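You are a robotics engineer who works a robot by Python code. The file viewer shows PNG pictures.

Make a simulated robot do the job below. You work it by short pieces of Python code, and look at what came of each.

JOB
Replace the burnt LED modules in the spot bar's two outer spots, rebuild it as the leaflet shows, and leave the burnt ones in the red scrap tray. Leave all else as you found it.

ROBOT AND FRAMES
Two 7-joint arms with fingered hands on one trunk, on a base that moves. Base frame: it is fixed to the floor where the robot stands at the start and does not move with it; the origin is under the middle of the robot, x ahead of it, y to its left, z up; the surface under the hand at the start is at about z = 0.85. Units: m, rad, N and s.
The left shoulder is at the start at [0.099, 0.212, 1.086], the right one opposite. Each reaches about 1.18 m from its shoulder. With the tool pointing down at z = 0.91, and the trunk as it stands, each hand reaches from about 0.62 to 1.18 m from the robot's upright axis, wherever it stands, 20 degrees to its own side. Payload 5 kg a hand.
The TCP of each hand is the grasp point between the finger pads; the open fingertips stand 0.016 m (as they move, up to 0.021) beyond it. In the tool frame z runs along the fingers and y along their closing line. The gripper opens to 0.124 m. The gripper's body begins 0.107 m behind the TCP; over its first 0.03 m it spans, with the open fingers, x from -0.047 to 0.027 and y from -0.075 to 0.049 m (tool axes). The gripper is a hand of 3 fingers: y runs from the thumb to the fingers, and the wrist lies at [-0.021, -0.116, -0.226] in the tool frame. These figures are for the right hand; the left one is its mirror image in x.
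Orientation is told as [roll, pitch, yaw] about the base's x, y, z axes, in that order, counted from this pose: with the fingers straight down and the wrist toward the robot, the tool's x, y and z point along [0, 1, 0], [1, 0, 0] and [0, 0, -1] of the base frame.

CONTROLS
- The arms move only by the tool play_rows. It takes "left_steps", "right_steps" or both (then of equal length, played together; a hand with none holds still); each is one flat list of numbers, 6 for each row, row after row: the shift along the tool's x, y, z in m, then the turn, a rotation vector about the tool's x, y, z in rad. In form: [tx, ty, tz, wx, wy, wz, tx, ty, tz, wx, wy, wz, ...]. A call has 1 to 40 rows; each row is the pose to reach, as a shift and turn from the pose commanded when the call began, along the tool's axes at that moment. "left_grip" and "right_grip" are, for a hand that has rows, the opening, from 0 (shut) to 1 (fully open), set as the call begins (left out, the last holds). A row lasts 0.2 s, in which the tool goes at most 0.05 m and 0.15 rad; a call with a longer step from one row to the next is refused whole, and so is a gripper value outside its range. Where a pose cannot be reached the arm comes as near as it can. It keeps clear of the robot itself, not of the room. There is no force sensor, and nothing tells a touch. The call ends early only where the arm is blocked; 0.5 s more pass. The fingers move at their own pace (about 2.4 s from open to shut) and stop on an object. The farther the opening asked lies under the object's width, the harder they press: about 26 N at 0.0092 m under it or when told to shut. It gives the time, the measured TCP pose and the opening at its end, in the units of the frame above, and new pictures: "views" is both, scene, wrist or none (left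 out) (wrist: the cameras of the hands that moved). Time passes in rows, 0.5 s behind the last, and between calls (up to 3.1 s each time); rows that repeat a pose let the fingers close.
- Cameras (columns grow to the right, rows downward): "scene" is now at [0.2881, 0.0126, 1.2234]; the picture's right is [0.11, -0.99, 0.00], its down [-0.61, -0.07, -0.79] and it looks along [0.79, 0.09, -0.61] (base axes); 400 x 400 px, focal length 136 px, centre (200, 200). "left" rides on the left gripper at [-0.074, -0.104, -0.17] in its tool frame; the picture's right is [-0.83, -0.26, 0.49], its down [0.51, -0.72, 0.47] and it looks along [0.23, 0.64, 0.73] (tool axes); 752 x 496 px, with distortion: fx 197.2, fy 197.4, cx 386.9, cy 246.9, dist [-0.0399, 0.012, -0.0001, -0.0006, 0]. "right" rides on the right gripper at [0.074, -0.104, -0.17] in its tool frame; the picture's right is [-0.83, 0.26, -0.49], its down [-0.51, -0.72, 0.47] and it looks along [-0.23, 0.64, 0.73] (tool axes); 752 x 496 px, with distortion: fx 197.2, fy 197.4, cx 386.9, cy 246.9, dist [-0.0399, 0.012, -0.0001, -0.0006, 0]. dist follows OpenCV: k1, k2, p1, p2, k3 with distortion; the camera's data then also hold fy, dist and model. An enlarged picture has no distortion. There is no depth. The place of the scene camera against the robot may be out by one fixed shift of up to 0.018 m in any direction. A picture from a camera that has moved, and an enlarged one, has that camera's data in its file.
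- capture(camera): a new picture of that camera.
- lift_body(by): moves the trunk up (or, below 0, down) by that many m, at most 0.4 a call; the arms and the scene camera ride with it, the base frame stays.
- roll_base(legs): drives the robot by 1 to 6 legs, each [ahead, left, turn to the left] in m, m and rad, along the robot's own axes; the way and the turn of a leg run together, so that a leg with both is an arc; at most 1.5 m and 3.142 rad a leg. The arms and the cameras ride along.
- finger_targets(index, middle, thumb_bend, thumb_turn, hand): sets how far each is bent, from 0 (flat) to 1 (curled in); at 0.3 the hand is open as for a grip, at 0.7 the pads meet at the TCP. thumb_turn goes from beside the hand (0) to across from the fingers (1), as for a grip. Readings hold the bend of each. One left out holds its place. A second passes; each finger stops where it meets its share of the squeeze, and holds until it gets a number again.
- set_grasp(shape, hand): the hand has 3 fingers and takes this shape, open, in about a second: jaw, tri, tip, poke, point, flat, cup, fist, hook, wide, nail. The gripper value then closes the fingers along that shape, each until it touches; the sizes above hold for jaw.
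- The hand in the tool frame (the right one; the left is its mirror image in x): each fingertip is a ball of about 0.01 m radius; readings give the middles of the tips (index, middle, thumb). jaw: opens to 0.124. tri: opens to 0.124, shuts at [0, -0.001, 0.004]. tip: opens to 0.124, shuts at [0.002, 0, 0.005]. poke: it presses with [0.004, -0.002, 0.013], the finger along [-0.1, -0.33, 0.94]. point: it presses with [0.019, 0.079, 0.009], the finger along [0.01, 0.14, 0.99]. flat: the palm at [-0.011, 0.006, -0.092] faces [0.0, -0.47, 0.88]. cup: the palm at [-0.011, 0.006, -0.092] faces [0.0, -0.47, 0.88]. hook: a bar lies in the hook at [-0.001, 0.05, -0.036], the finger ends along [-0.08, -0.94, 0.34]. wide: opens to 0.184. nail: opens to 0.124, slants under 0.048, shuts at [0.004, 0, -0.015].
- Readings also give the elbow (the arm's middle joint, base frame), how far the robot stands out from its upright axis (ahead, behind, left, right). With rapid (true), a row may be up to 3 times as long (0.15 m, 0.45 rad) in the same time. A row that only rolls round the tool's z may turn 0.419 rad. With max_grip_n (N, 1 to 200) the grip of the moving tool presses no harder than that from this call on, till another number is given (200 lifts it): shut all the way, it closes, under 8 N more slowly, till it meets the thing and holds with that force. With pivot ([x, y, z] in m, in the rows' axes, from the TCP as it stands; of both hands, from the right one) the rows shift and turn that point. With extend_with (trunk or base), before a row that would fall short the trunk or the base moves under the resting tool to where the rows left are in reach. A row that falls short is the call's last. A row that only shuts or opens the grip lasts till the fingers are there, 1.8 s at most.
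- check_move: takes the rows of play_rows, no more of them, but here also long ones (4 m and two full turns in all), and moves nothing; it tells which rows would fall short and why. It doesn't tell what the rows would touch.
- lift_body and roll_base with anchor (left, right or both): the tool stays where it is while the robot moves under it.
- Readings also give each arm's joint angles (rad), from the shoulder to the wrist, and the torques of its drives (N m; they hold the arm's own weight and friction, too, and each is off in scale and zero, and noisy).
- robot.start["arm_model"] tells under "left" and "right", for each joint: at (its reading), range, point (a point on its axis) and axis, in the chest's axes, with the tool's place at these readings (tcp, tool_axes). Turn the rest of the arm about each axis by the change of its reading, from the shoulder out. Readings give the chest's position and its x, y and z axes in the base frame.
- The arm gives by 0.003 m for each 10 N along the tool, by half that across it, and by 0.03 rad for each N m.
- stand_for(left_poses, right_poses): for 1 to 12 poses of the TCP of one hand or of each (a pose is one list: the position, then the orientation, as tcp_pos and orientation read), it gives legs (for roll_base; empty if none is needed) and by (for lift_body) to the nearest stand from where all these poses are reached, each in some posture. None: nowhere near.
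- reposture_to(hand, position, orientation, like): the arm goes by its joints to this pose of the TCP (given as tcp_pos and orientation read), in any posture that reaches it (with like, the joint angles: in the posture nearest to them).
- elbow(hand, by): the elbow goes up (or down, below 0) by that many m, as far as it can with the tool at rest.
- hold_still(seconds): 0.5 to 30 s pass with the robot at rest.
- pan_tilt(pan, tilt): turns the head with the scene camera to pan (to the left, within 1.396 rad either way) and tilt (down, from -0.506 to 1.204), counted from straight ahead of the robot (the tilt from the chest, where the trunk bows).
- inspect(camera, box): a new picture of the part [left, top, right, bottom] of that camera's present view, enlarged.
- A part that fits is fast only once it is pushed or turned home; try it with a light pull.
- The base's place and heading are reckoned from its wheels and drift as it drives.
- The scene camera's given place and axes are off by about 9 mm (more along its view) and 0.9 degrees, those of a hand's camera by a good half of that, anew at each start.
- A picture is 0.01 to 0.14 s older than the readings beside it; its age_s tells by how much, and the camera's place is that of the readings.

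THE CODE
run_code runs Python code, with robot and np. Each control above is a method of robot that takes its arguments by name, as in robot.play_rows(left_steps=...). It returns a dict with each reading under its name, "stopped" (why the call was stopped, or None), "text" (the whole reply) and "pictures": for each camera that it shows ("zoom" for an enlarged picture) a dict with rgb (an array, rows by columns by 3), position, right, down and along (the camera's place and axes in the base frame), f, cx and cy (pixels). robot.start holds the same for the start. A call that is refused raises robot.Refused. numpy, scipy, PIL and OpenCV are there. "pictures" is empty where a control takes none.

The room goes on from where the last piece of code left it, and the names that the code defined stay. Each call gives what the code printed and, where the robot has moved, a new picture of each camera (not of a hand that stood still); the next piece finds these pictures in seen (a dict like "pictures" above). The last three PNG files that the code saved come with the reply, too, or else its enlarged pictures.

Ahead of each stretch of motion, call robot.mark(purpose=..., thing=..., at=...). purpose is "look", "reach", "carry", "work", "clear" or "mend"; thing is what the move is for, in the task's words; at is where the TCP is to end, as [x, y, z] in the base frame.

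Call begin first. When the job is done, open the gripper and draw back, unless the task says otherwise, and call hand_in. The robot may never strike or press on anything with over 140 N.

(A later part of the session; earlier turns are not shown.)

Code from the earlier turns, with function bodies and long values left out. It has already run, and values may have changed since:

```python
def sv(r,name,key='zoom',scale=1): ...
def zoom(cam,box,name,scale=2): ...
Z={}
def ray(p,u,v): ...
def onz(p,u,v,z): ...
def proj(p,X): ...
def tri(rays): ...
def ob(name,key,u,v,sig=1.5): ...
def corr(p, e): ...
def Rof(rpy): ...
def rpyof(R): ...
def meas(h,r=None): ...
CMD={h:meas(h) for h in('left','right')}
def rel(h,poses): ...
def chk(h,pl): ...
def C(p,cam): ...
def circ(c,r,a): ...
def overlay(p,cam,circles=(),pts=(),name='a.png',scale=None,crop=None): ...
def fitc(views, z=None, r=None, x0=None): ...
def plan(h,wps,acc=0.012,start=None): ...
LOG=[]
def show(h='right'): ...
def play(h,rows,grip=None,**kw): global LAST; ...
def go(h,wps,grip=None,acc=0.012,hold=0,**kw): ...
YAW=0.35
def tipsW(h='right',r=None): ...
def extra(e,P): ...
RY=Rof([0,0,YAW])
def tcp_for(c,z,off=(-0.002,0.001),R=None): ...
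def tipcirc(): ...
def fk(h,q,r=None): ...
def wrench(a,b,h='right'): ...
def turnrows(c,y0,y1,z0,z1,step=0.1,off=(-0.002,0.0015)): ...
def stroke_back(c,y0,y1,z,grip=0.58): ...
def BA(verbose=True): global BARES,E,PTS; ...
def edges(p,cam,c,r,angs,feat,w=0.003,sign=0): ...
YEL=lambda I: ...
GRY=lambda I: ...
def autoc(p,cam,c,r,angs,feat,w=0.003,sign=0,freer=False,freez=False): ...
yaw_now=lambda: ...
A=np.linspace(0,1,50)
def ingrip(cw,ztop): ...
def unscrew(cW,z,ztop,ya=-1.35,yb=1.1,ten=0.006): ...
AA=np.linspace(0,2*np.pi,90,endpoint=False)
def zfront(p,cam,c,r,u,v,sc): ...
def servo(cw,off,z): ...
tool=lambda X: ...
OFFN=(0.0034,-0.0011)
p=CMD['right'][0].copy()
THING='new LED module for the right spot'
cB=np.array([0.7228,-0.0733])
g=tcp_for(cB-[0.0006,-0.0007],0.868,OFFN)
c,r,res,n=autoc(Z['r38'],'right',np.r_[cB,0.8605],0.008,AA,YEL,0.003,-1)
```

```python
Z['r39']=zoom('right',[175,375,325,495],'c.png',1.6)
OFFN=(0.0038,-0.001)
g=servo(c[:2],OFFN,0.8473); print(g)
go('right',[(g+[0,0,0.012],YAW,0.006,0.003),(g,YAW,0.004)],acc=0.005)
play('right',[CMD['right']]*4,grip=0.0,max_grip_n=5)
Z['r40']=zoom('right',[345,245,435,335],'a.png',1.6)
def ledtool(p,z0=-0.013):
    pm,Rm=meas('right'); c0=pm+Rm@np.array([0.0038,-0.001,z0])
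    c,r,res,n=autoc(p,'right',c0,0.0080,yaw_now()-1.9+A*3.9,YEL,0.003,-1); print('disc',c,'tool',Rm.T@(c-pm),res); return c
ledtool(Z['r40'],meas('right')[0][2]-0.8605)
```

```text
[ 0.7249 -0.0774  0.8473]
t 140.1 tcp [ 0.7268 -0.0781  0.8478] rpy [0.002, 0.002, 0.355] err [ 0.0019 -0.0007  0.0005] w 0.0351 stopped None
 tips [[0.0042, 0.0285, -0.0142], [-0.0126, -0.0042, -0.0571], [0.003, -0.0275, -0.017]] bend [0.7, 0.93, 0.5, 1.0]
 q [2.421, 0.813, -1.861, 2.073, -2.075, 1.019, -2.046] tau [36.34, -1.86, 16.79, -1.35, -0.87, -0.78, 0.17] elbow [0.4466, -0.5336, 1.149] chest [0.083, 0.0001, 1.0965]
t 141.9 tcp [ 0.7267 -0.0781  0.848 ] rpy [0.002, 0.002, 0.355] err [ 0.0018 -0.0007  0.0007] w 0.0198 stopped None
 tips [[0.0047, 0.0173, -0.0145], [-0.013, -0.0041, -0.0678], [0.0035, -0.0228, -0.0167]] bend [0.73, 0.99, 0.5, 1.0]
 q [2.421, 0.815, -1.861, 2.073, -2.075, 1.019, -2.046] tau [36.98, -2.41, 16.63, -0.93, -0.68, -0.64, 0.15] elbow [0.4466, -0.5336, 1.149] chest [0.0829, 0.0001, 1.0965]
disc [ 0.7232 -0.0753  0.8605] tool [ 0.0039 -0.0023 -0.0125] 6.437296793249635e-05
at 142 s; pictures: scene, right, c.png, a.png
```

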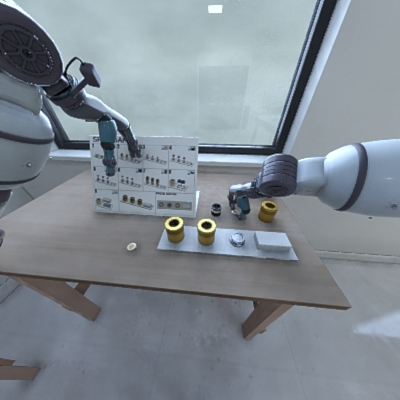

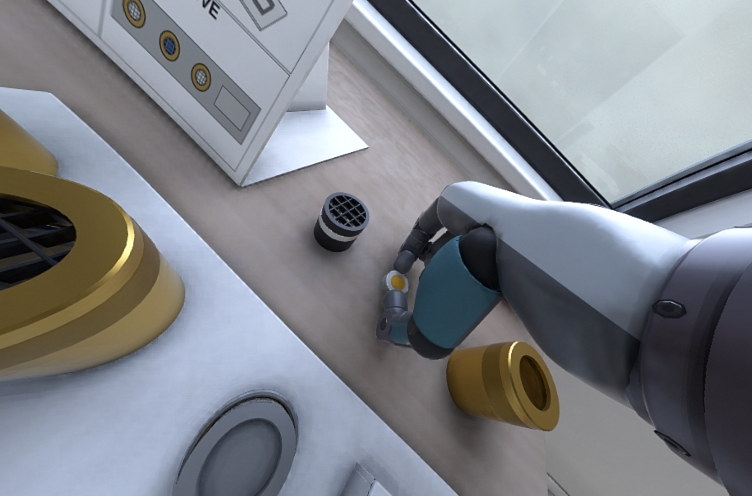

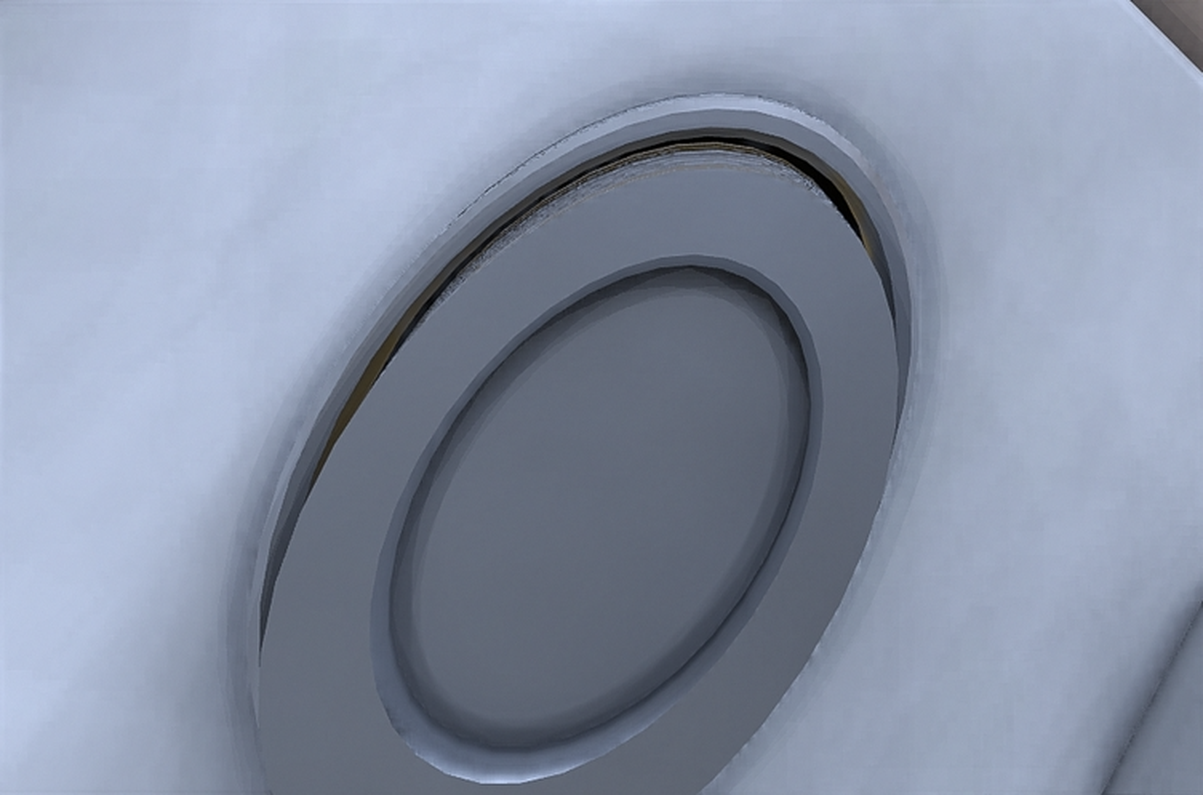

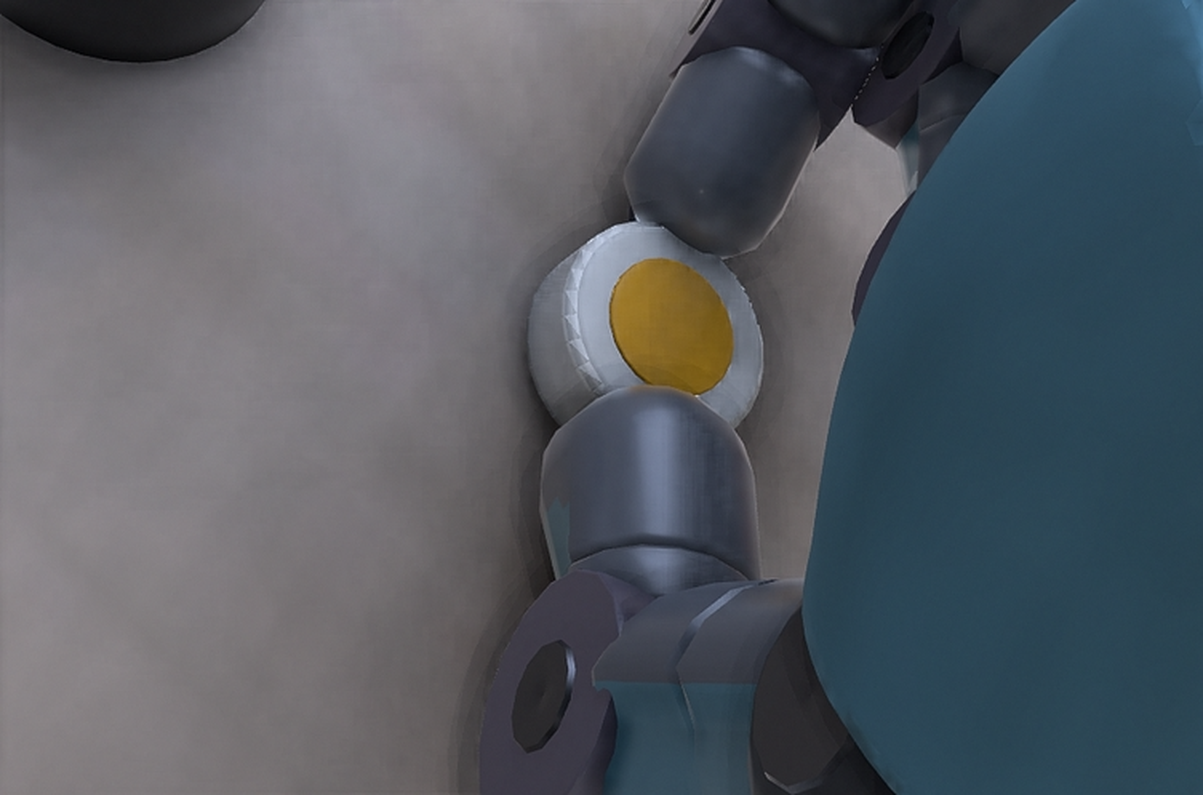

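```python
cH=np.array([0.5803,-0.0686])
g=tcp_for(cH-[0.0012,-0.0007],0.895,(0.0039,-0.002))
robot.mark(purpose='carry',thing=THING,at=list(tcp_for(cH,0.876,(0.0039,-0.002))))
p=CMD['right'][0].copy()
go('right',[(np.r_[p[:2],0.905],YAW,0.012,0.025),(np.r_[g[:2],0.908],YAW,0.03,0.012),(g,YAW,0.01)],acc=0.007)
Z['r41']=zoom('right',[345,250,425,330],'a.png',1.6)
Z['s23']=zoom('scene',[215,210,265,260],'b.png',2.5)
cl=ledtool(Z['r41'],-0.0115)
print(autoc(Z['r41'],'right',np.r_[cH,0.8803],0.020,YAW+0.7+A*2.3,GRY,0.002,0))
print(autoc(Z['r41'],'right',np.r_[cH,0.8803],0.0146,YAW+1.0+A*1.9,GRY,0.002,0))
```

```text
t 145.1 tcp [ 0.5831 -0.0719  0.8939] rpy [0.002, 0.0, 0.353] err [ 0.0008 -0.001  -0.0011] w 0.0186 stopped None
 tips [[0.0057, 0.0178, -0.0152], [-0.0132, -0.0038, -0.0692], [0.0035, -0.0222, -0.0168]] bend [0.73, 1.0, 0.5, 1.0]
 q [2.519, 0.901, -1.815, 2.423, -2.063, 1.197, -1.838] tau [29.67, -4.01, 14.07, -2.15, -0.91, -0.56, 0.16] elbow [0.4115, -0.562, 1.1768] chest [0.0828, -0.0, 1.0966]
disc [ 0.5793 -0.0692  0.9054] tool [ 0.0038 -0.0026 -0.0115] 0.000152115076622987
(array([ 0.5794, -0.0685,  0.8803]), 0.02, 0.00011859604191302199, 47)
(array([ 0.5822, -0.0695,  0.8803]), 0.0146, 6.815174337201826e-05, 43)
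at 145 s; pictures: scene, right, a.png, b.png
```

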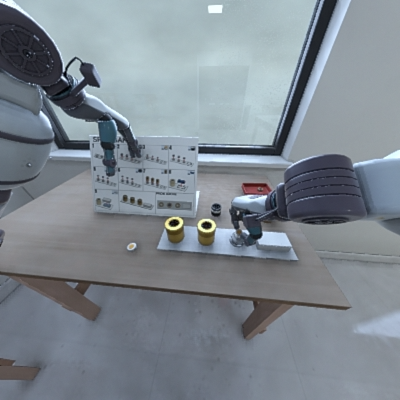

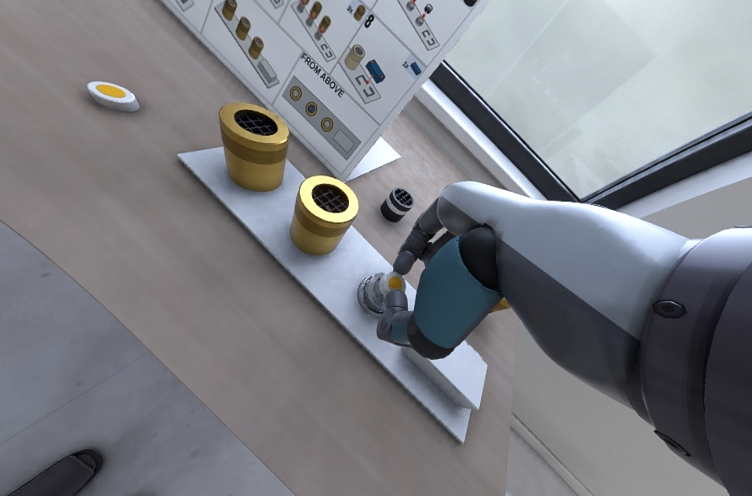

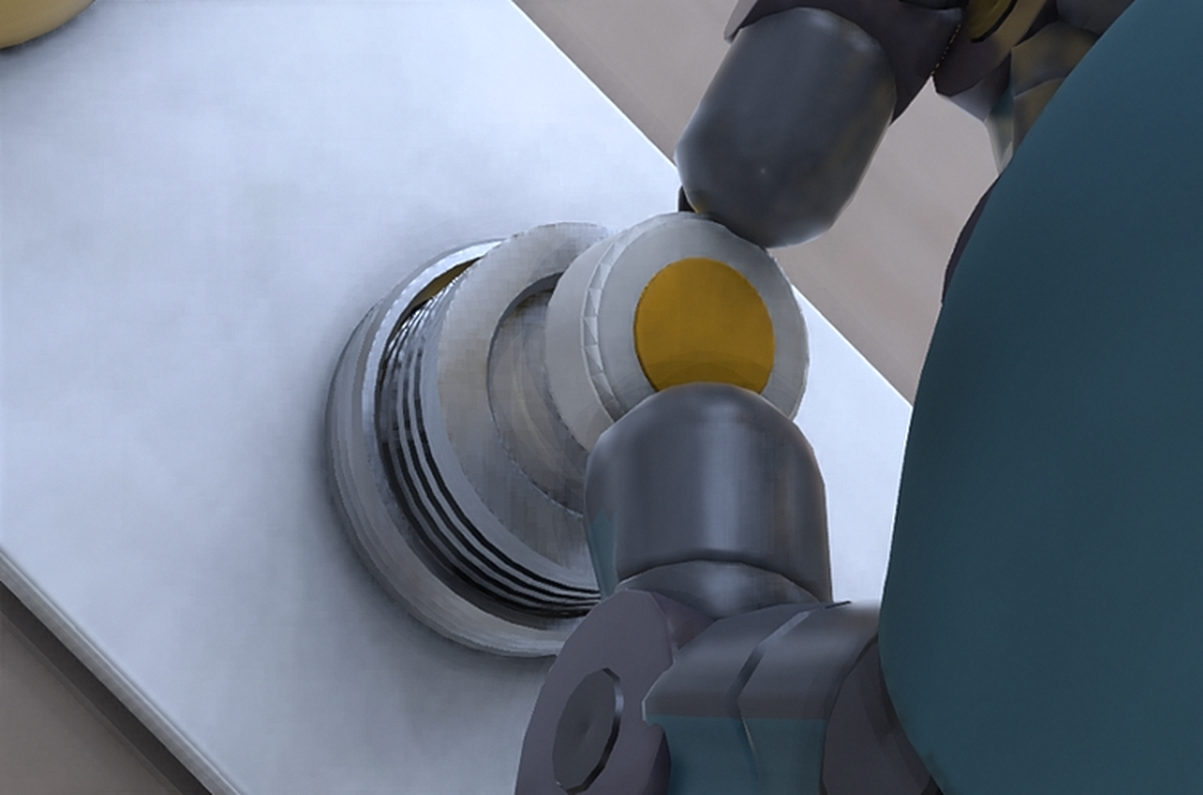

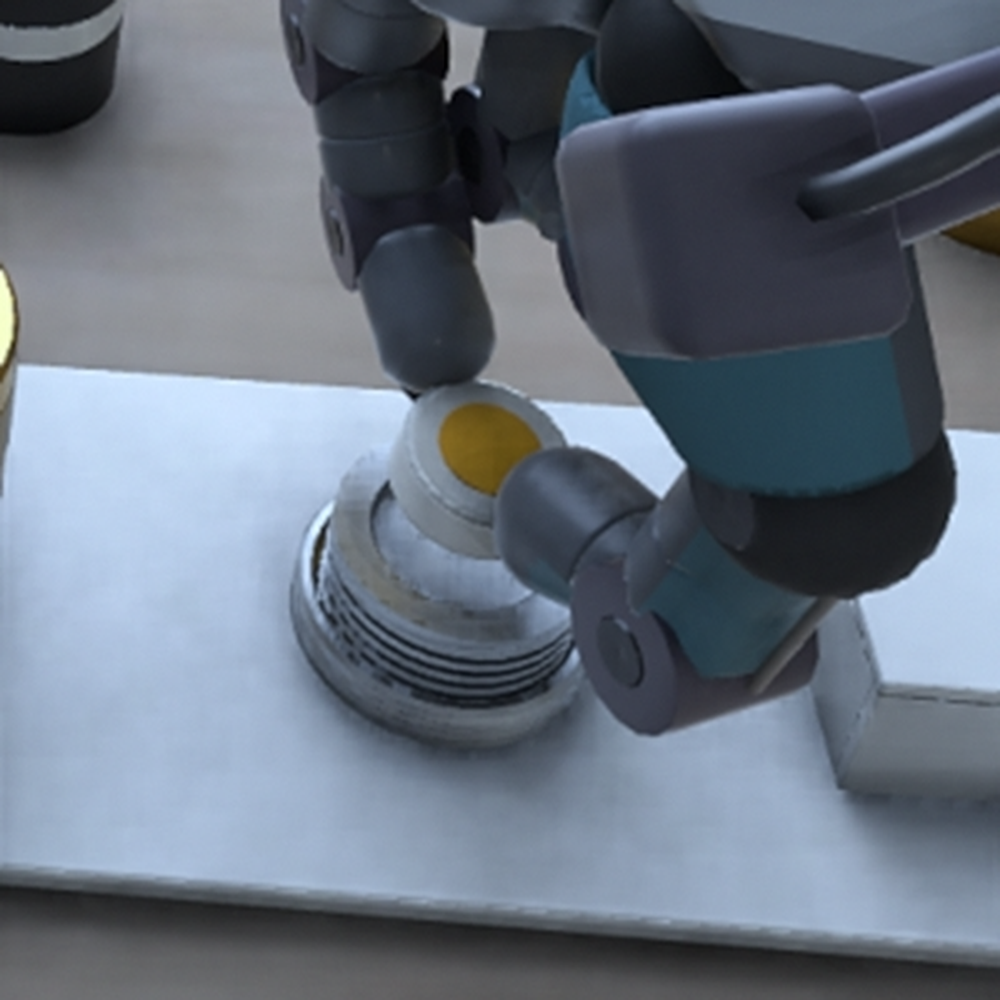

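```python
h1=fitc([(Z['r41'],'right',[(437,375),(575,222),(500,247),(470,478),(540,553)],1.6)],z=0.8803,r=0.02);print(h1)
h2=fitc([(Z['r41'],'right',[(487,375),(555,273),(510,303),(520,468),(582,513)],1.6)],z=0.8803,r=0.0145);print(h2)
pm,Rm=meas('right')
for z in (-0.0125,-0.011,-0.0095):
    c=ledtool(Z['r41'],z)
    print(' bottom',fitc([(Z['r41'],'right',[(545,345),(560,275),(557,405),(590,452)],1.6)],z=c[2]-0.0105,r=0.013))
ch=(h1[0][:2]+h2[0][:2])/2; cl=ledtool(Z['r41'],-0.011)
d=ch-cl[:2]; print('shift',d)
p=CMD['right'][0].copy(); g=np.r_[p[:2]+d,0.876]
go('right',[(g+[0,0,0.012],YAW,0.004,0.002),(g,YAW,0.003)],acc=0.003)
print(wrench(LOG[-2],LOG[-1]))
Z['r42']=zoom('right',[345,250,425,330],'a.png',1.6)
Z['s23']=zoom('scene',[215,210,265,260],'b.png',2.5)
```

```text
(array([ 0.582 , -0.0693,  0.8803,  0.02  ]), 0.00018178411557663964)
(array([ 0.5824, -0.0694,  0.8803,  0.0145]), 0.0001323119940593635)
disc [ 0.5785 -0.069   0.9064] tool [ 0.0043 -0.0033 -0.0125] 0.00017205455249593056
 bottom (array([ 0.5788, -0.0686,  0.8959,  0.013 ]), 0.00022332628189549876)
disc [ 0.5797 -0.0693  0.9049] tool [ 0.0036 -0.0023 -0.011 ] 0.00014174729310687667
 bottom (array([ 0.5797, -0.0687,  0.8944,  0.013 ]), 0.00024103934014822225)
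disc [ 0.581  -0.0696  0.9034] tool [ 0.0029 -0.0012 -0.0095] 0.000126621893538785
 bottom (array([ 0.5807, -0.0689,  0.8929,  0.013 ]), 0.00025934150346192743)
disc [ 0.5797 -0.0693  0.9049] tool [ 0.0036 -0.0023 -0.011 ] 0.00014174729310687667
shift [ 0.0025 -0.    ]
t 146.8 tcp [ 0.5862 -0.0705  0.8791] rpy [0.002, 0.0, 0.355] err [0.0014 0.0004 0.0031] w 0.0175 stopped None
 tips [[0.0062, 0.0174, -0.0132], [-0.0132, -0.0038, -0.0692], [0.0035, -0.0222, -0.0168]] bend [0.73, 1.0, 0.5, 1.0]
 q [2.485, 0.897, -1.827, 2.417, -2.107, 1.19, -1.831] tau [28.18, -3.63, 12.33, -0.83, -0.47, -0.42, 0.08] elbow [0.4145, -0.5635, 1.1666] chest [0.0827, 0.0001, 1.0966]
[-2.6646 -2.1435 -3.1687  0.4388 -0.4472  0.1154]
at 147 s; pictures: scene, right, a.png, b.png
```

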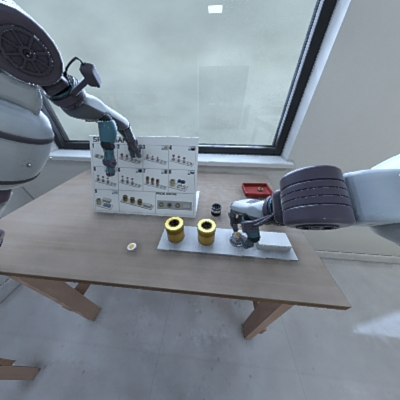

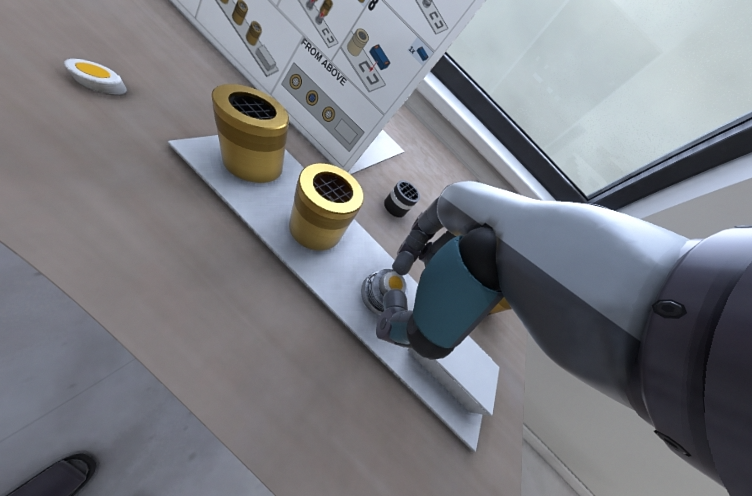

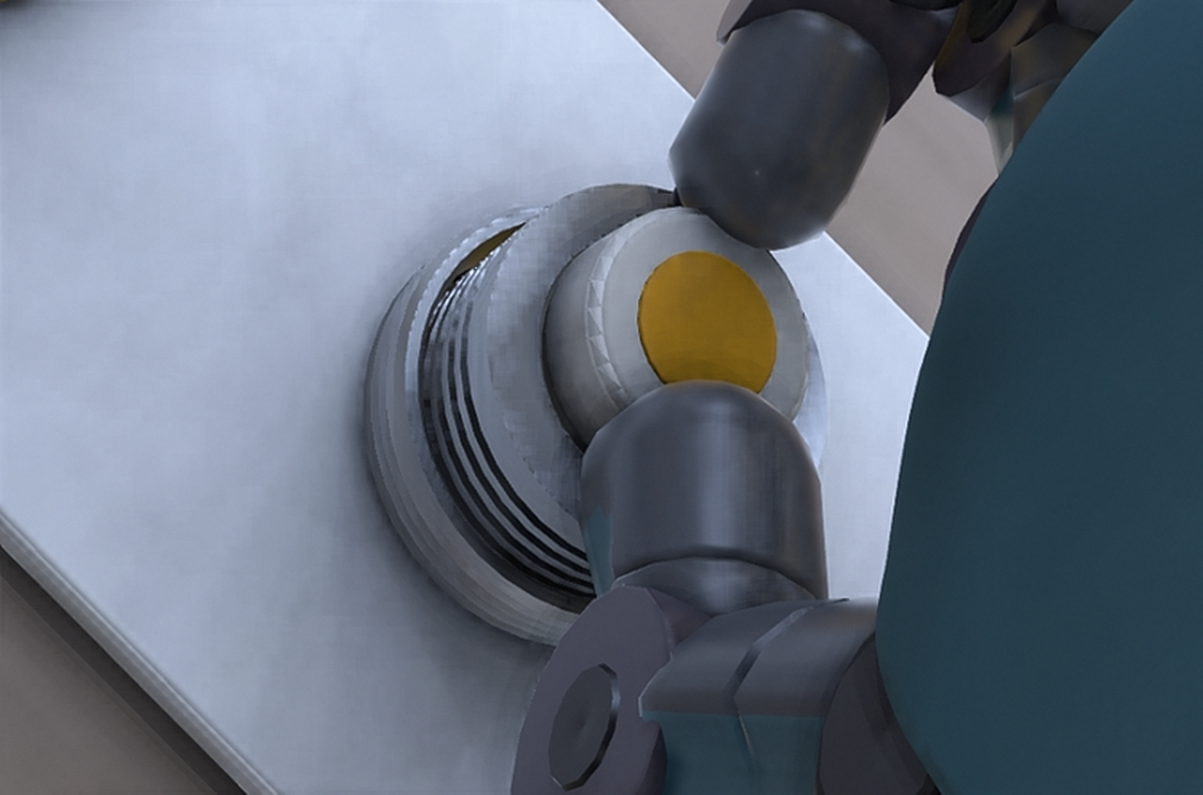

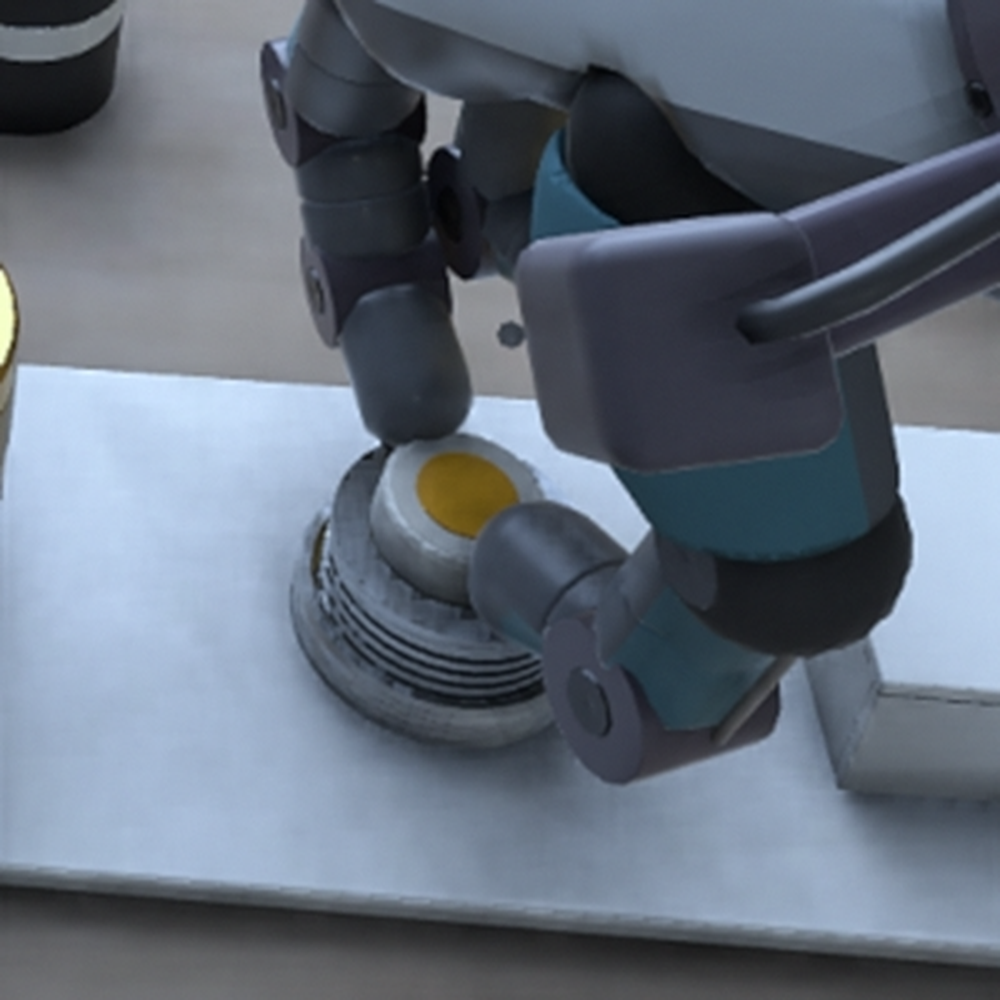

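```python
h1=fitc([(Z['r42'],'right',[(487,340),(625,184),(675,190),(826,420),(548,212),(525,450)],1.6)],r=0.02,x0=[0,0,0.88]);print(h1)
h1=fitc([(Z['r42'],'right',[(487,340),(625,184),(675,190),(826,420),(548,212),(525,450)],1.6)],r=0.02,z=0.8803);print(h1)
for z in (-0.0125,-0.011,-0.0095):
    c=ledtool(Z['r42'],z)
cs_=fitc([(Z['s23'],'scene',[(331,520),(385,447),(365,600),(440,645),(500,652)],2.5)],r=0.02,z=0.8803);print('scene HS',cs_)
for z in (0.8885,0.8905): print('scene LED',autoc(Z['s23'],'scene',[0.582,-0.068,z],0.008,AA[(AA<2.6)|(AA>5)],YEL,0.003,-1))
overlay(Z['r42'],'right',[h1[0],np.r_[h1[0][:3],0.0145],np.r_[h1[0][:2],0.8885,0.008]],name='a.png')
Z['l7']=zoom('left',[690,220,751,300],'c.png',1.6)
```

```text
(array([ 0.5804, -0.068 ,  0.8789,  0.02  ]), 0.00023979568578727327)
(array([ 0.5794, -0.0679,  0.8803,  0.02  ]), 0.00027619131545737513)
disc [ 0.5815 -0.069   0.8916] tool [ 0.0031 -0.0039 -0.0125] 0.0004145442497058855
disc [ 0.5829 -0.0691  0.8901] tool [ 0.0025 -0.0026 -0.011 ] 0.0004168445211397047
disc [ 0.5805 -0.0674  0.8886] tool [ 0.005  -0.0043 -0.0095] 8.472591483841066e-05
scene HS (array([ 0.5784, -0.0665,  0.8803,  0.02  ]), 0.0003198251252977139)
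scene LED (array([ 0.5815, -0.067 ,  0.8885]), 0.008, 0.0001794061504419419, 56)
scene LED (array([ 0.5799, -0.0666,  0.8905]), 0.008, 0.00019185303815331956, 56)
at 147 s; pictures: a.png, c.png
```

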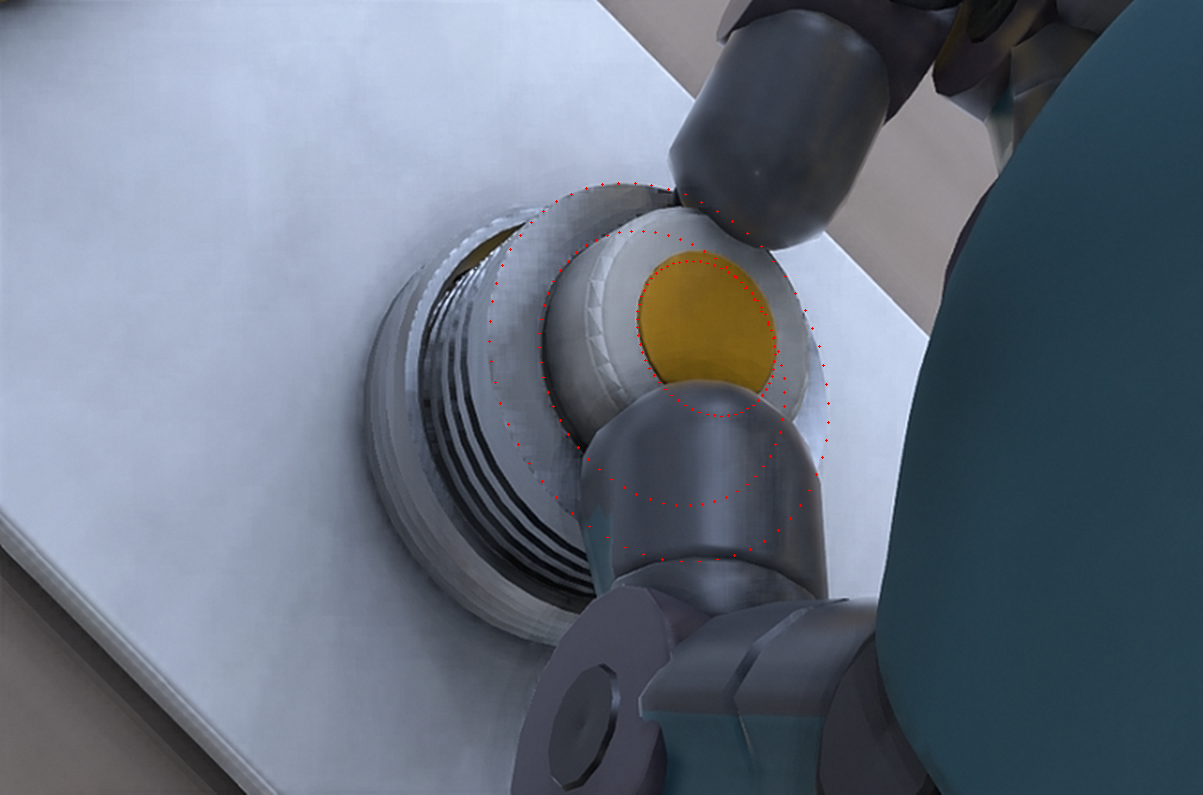

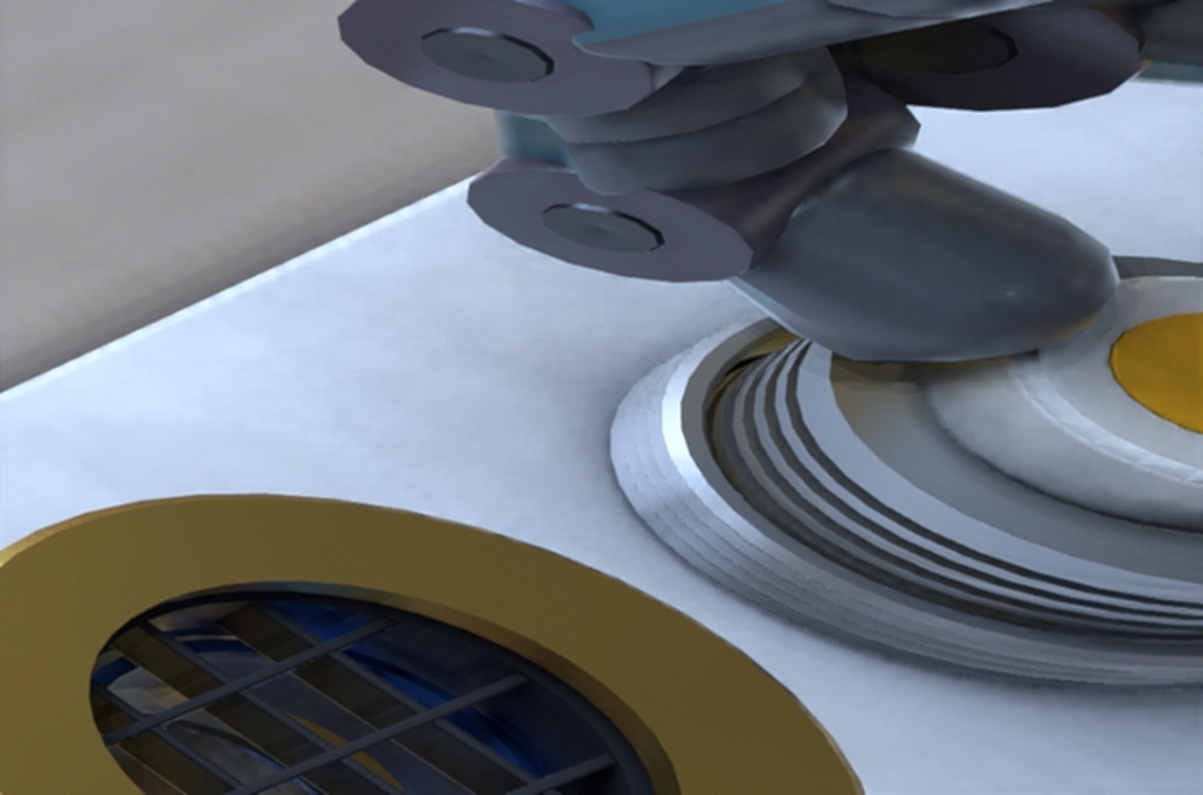

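```python
p=CMD['right'][0].copy(); d=np.array([-0.0014,-0.0013,0])
play('right',[(p+[0,0,0.003],RY),(p+[0,0,0.004]+d*0.5,RY),(p+[0,0,0.004]+d,RY),(p+[0,0,0.002]+d,RY),(p+d,RY),(p+d-[0,0,0.0005],RY)])
print(wrench(LOG[-2],LOG[-1]))
Z['r42']=zoom('right',[345,250,425,330],'a.png',1.6)
Z['s23']=zoom('scene',[215,210,265,260],'b.png',2.5)
Z['l7']=zoom('left',[690,220,751,300],'c.png',1.6)
```

```text
t 148.0 tcp [ 0.585  -0.0722  0.8772] rpy [0.002, 0.002, 0.353] err [0.0016 0.     0.0017] w 0.0176 stopped None
 tips [[0.0045, 0.017, -0.0142], [-0.0132, -0.0038, -0.0692], [0.0035, -0.0222, -0.0168]] bend [0.73, 1.0, 0.5, 1.0]
 q [2.498, 0.899, -1.841, 2.421, -2.107, 1.183, -1.827] tau [27.84, -3.98, 11.92, -1.01, -0.5, -0.22, 0.08] elbow [0.4149, -0.5642, 1.1701] chest [0.0827, 0.0001, 1.0963]
[ 0.4323  1.1359 -1.0376 -0.3527 -0.0449 -0.2106]
at 148 s; pictures: scene, a.png, b.png, c.png
```

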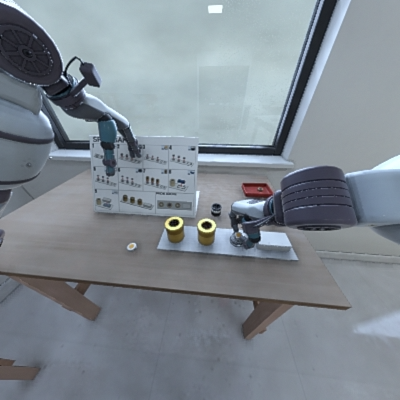

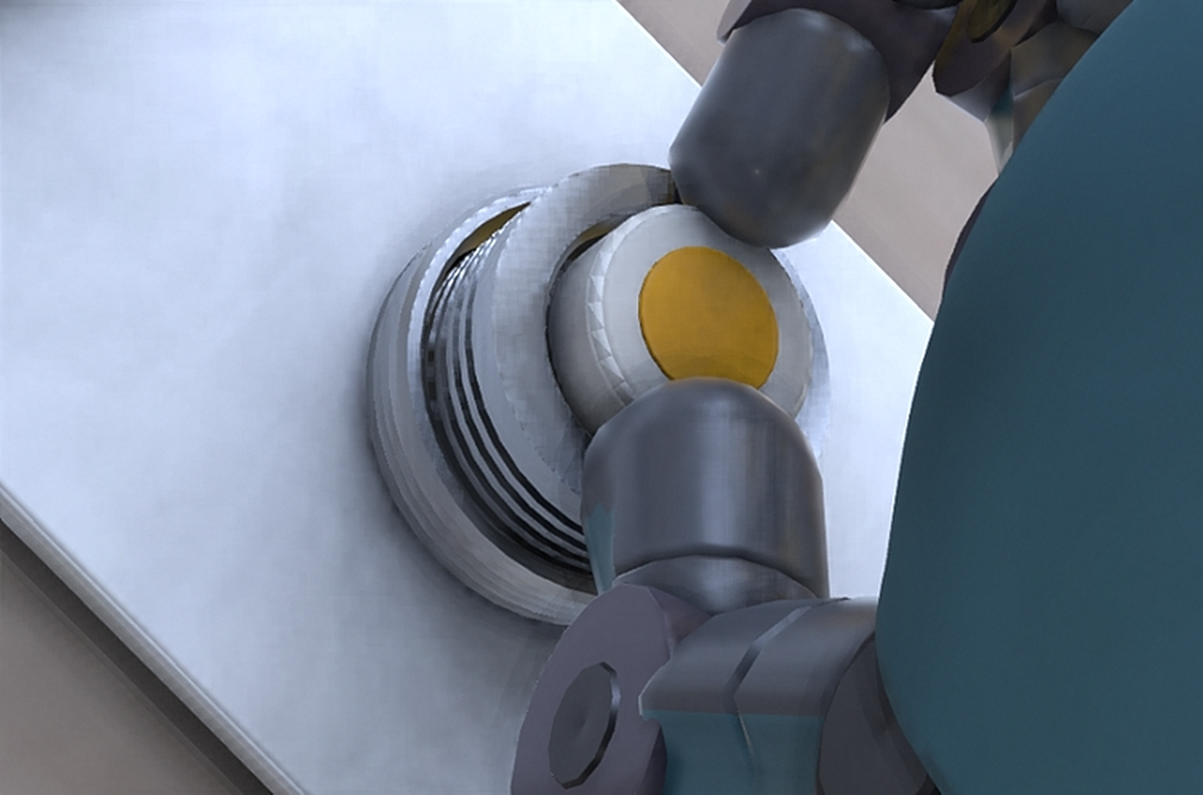

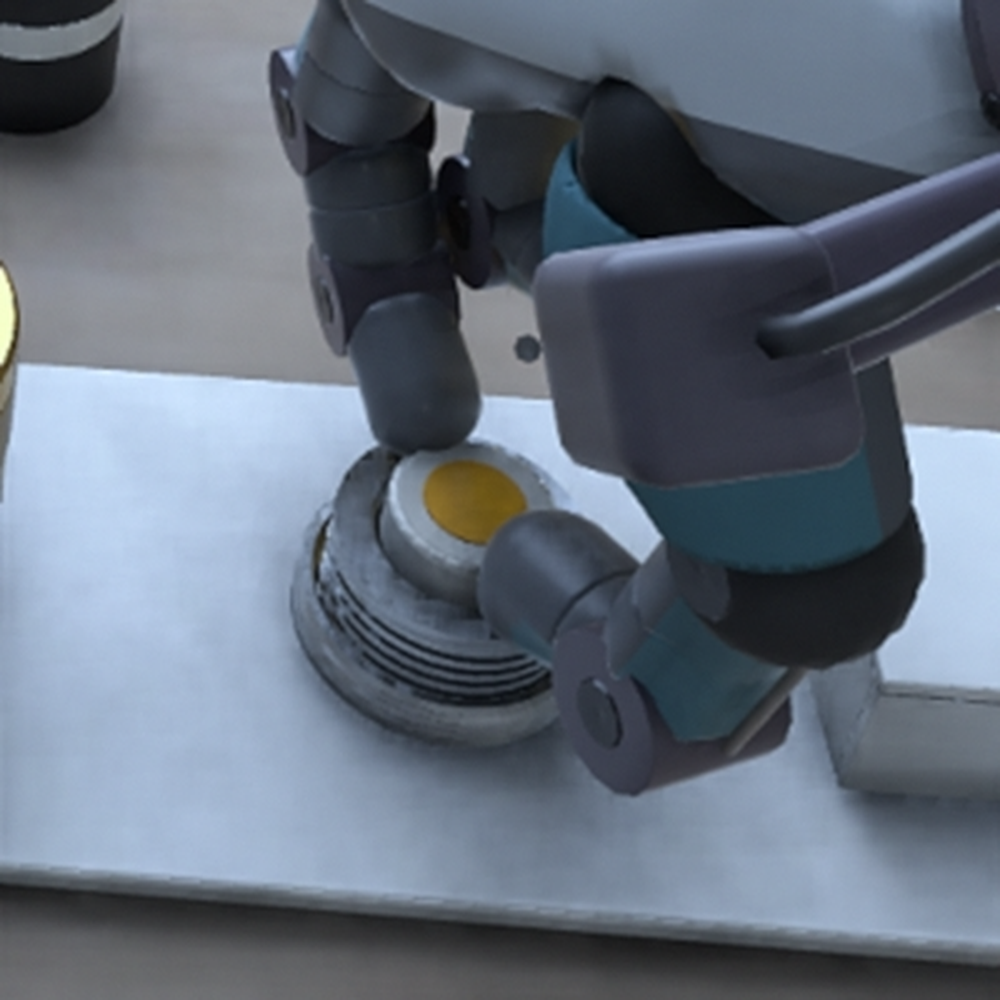

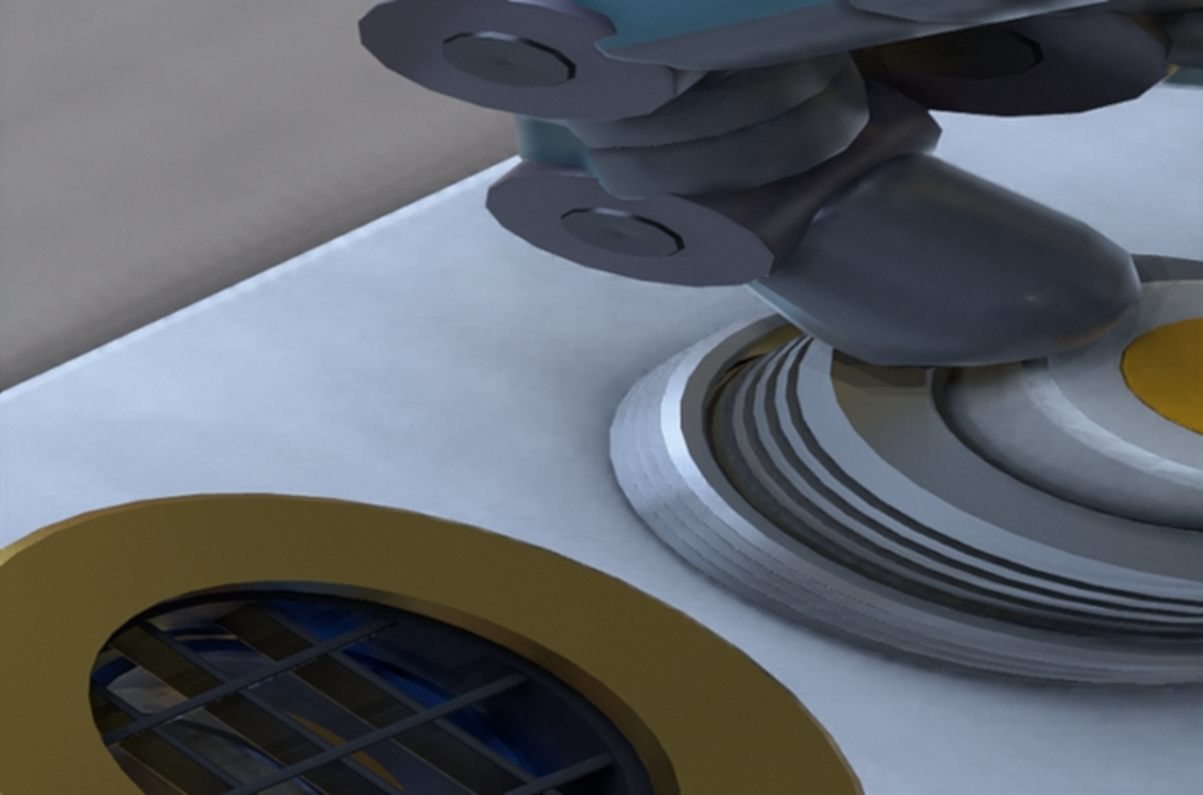

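```python
p=CMD['right'][0].copy()
robot.mark(purpose='clear',thing=THING,at=[p[0],p[1],0.915])
rows=[(p+[0,0,0.0015],RY)]*3
rows+=plan('right',[(np.r_[p[:2],0.918],YAW,0.015)],0.008,start=rows[-1])
play('right',rows,grip=0.30)
Z['r43']=zoom('right',[335,245,435,345],'a.png',1.6)
Z['s24']=zoom('scene',[215,210,265,260],'b.png',2.5)
Z['l7']=zoom('left',[690,220,751,300],'c.png',1.6)
print(autoc(Z['r43'],'right',[0.5803,-0.0686,0.8885],0.008,YAW-1.9+A*3.9,YEL,0.003,-1))
```

```text
t 150.1 tcp [ 0.5838 -0.0725  0.9185] rpy [0.0, 0.002, 0.353] err [ 0.0004 -0.0003  0.0005] w 0.0365 stopped None
 tips [[0.0039, 0.0277, -0.014], [-0.0132, -0.0034, -0.0571], [0.0026, -0.0293, -0.017]] bend [0.69, 0.93, 0.5, 1.0]
 q [2.562, 0.904, -1.801, 2.414, -1.998, 1.203, -1.864] tau [29.09, -4.6, 14.03, -2.77, -1.05, -0.47, 0.22] elbow [0.4057, -0.5663, 1.1915] chest [0.0827, 0.0003, 1.0969]
(array([ 0.5796, -0.0684,  0.8885]), 0.008, 7.233688076185157e-06, 50)
at 150 s; pictures: scene, right, a.png, b.png, c.png
```

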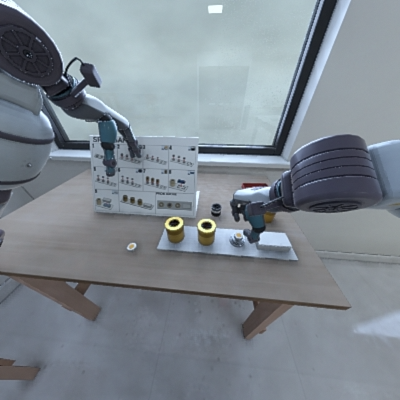

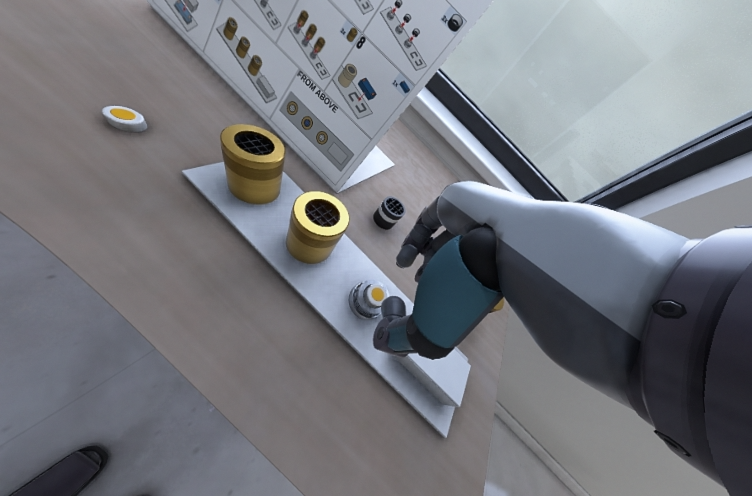

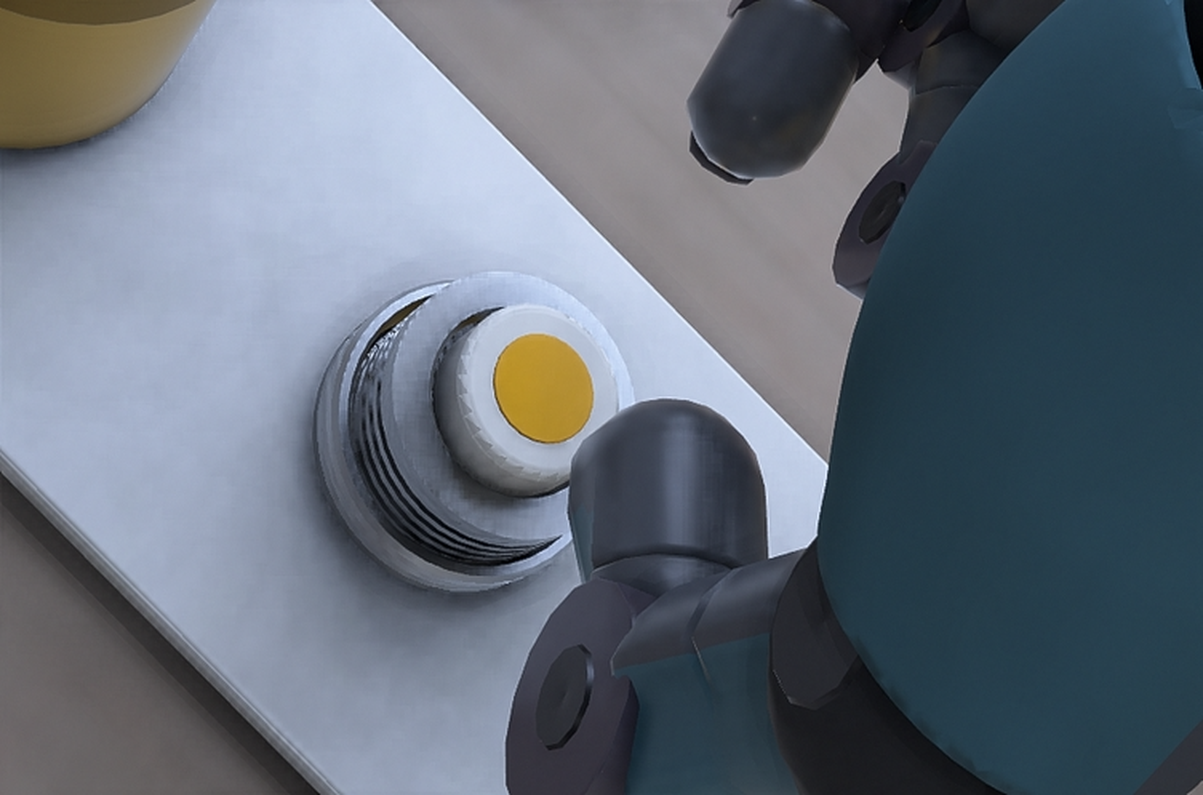

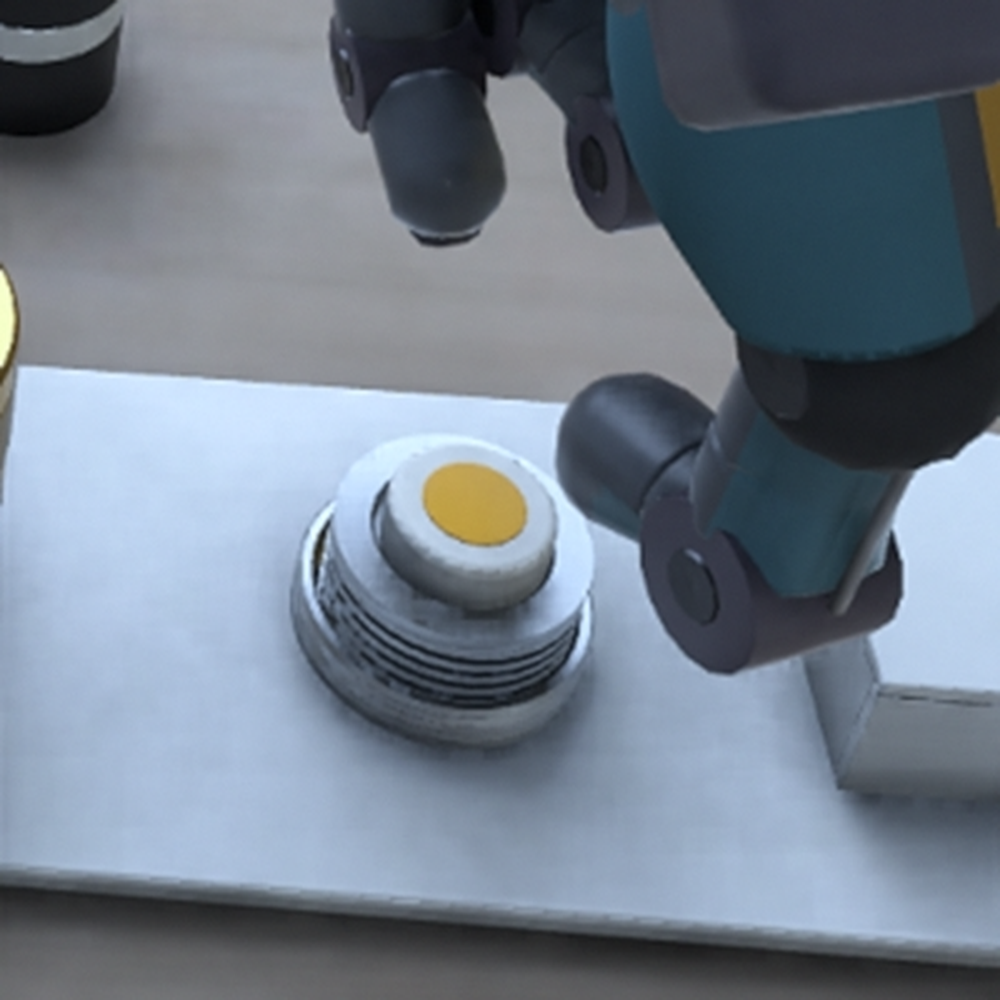

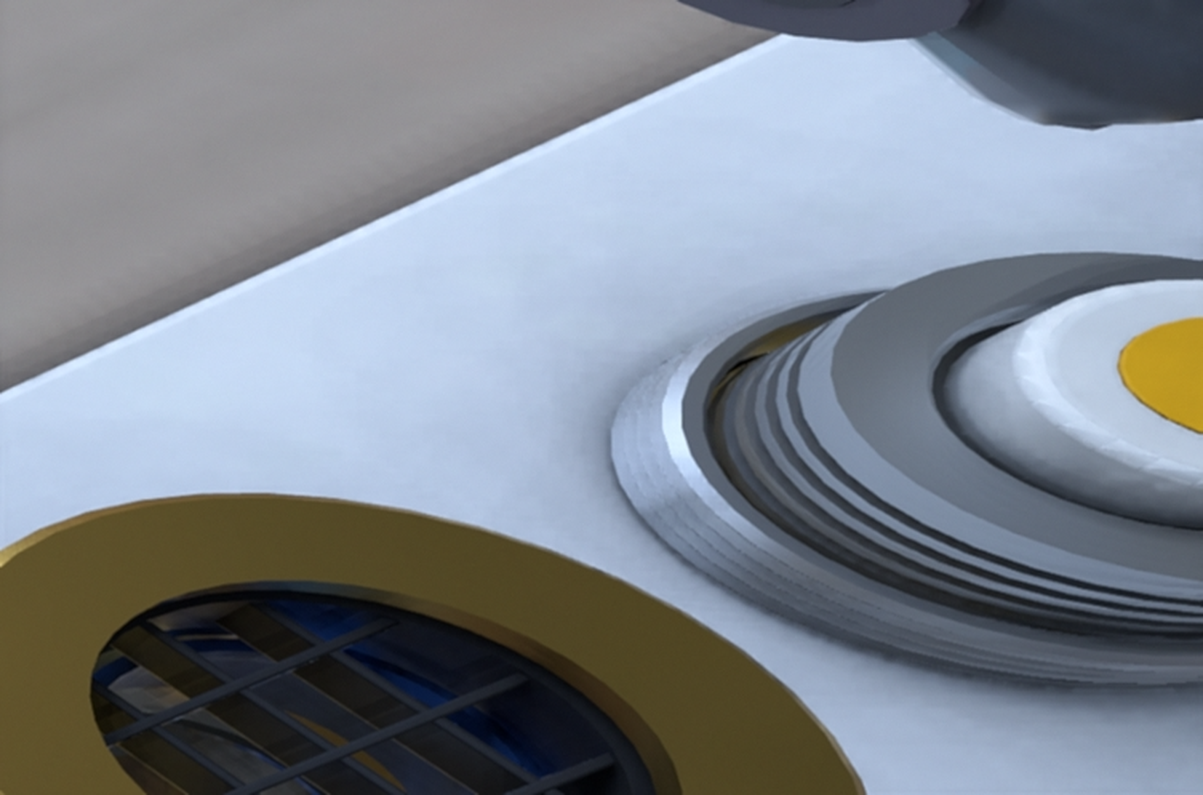

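```python
cLED_R=np.array([0.5798,-0.0684])
THING='reflector with lens and grid, right spot'
ck,_,res,n=autoc(Z['r28'],'right',[0.7145,0.004,0.8876],0.0166,YAW+0.3+A*2.8,GRY,0.003,1); print(ck,res)
g=tcp_for(ck[:2]-[0.001,-0.0005],0.912,(-0.003,0.0))
robot.mark(purpose='reach',thing=THING,at=list(tcp_for(ck,0.8675)))
LAST=robot.set_grasp(shape='jaw',hand='right')
p=CMD['right'][0].copy()
go('right',[([0.64,-0.05,0.935],YAW,0.03,0.03),(np.r_[g[:2],0.93],YAW,0.03,0.015),(g,YAW,0.015)],grip=0.48)
Z['r44']=zoom('right',[335,250,425,340],'a.png',1.6)
ck,_,res,n=autoc(Z['r44'],'right',ck,0.0166,AA,GRY,0.003,1); print(ck,res)
```

```text
[0.7169 0.0044 0.8876] 0.00019522622007286244
t 153.3 tcp [0.7147 0.0072 0.9115] rpy [0.002, 0.002, 0.355] err [-0.0001 -0.0005 -0.0005] w 0.0594 stopped None
 tips [[0.008, 0.0394, 0.0054], [-0.0159, 0.0398, 0.0044], [-0.0003, -0.0409, 0.0035]] bend [0.51, 0.5, 0.51, 1.0]
 q [2.48, 0.649, -1.789, 2.042, -1.986, 1.124, -1.958] tau [38.54, -0.5, 16.75, -2.27, -0.96, -0.69, 0.22] elbow [0.4875, -0.4726, 1.1911] chest [0.0821, -0.0004, 1.101]
[0.7184 0.0042 0.8876] 0.00048404860340364037
at 153 s; pictures: scene, right, a.png
```

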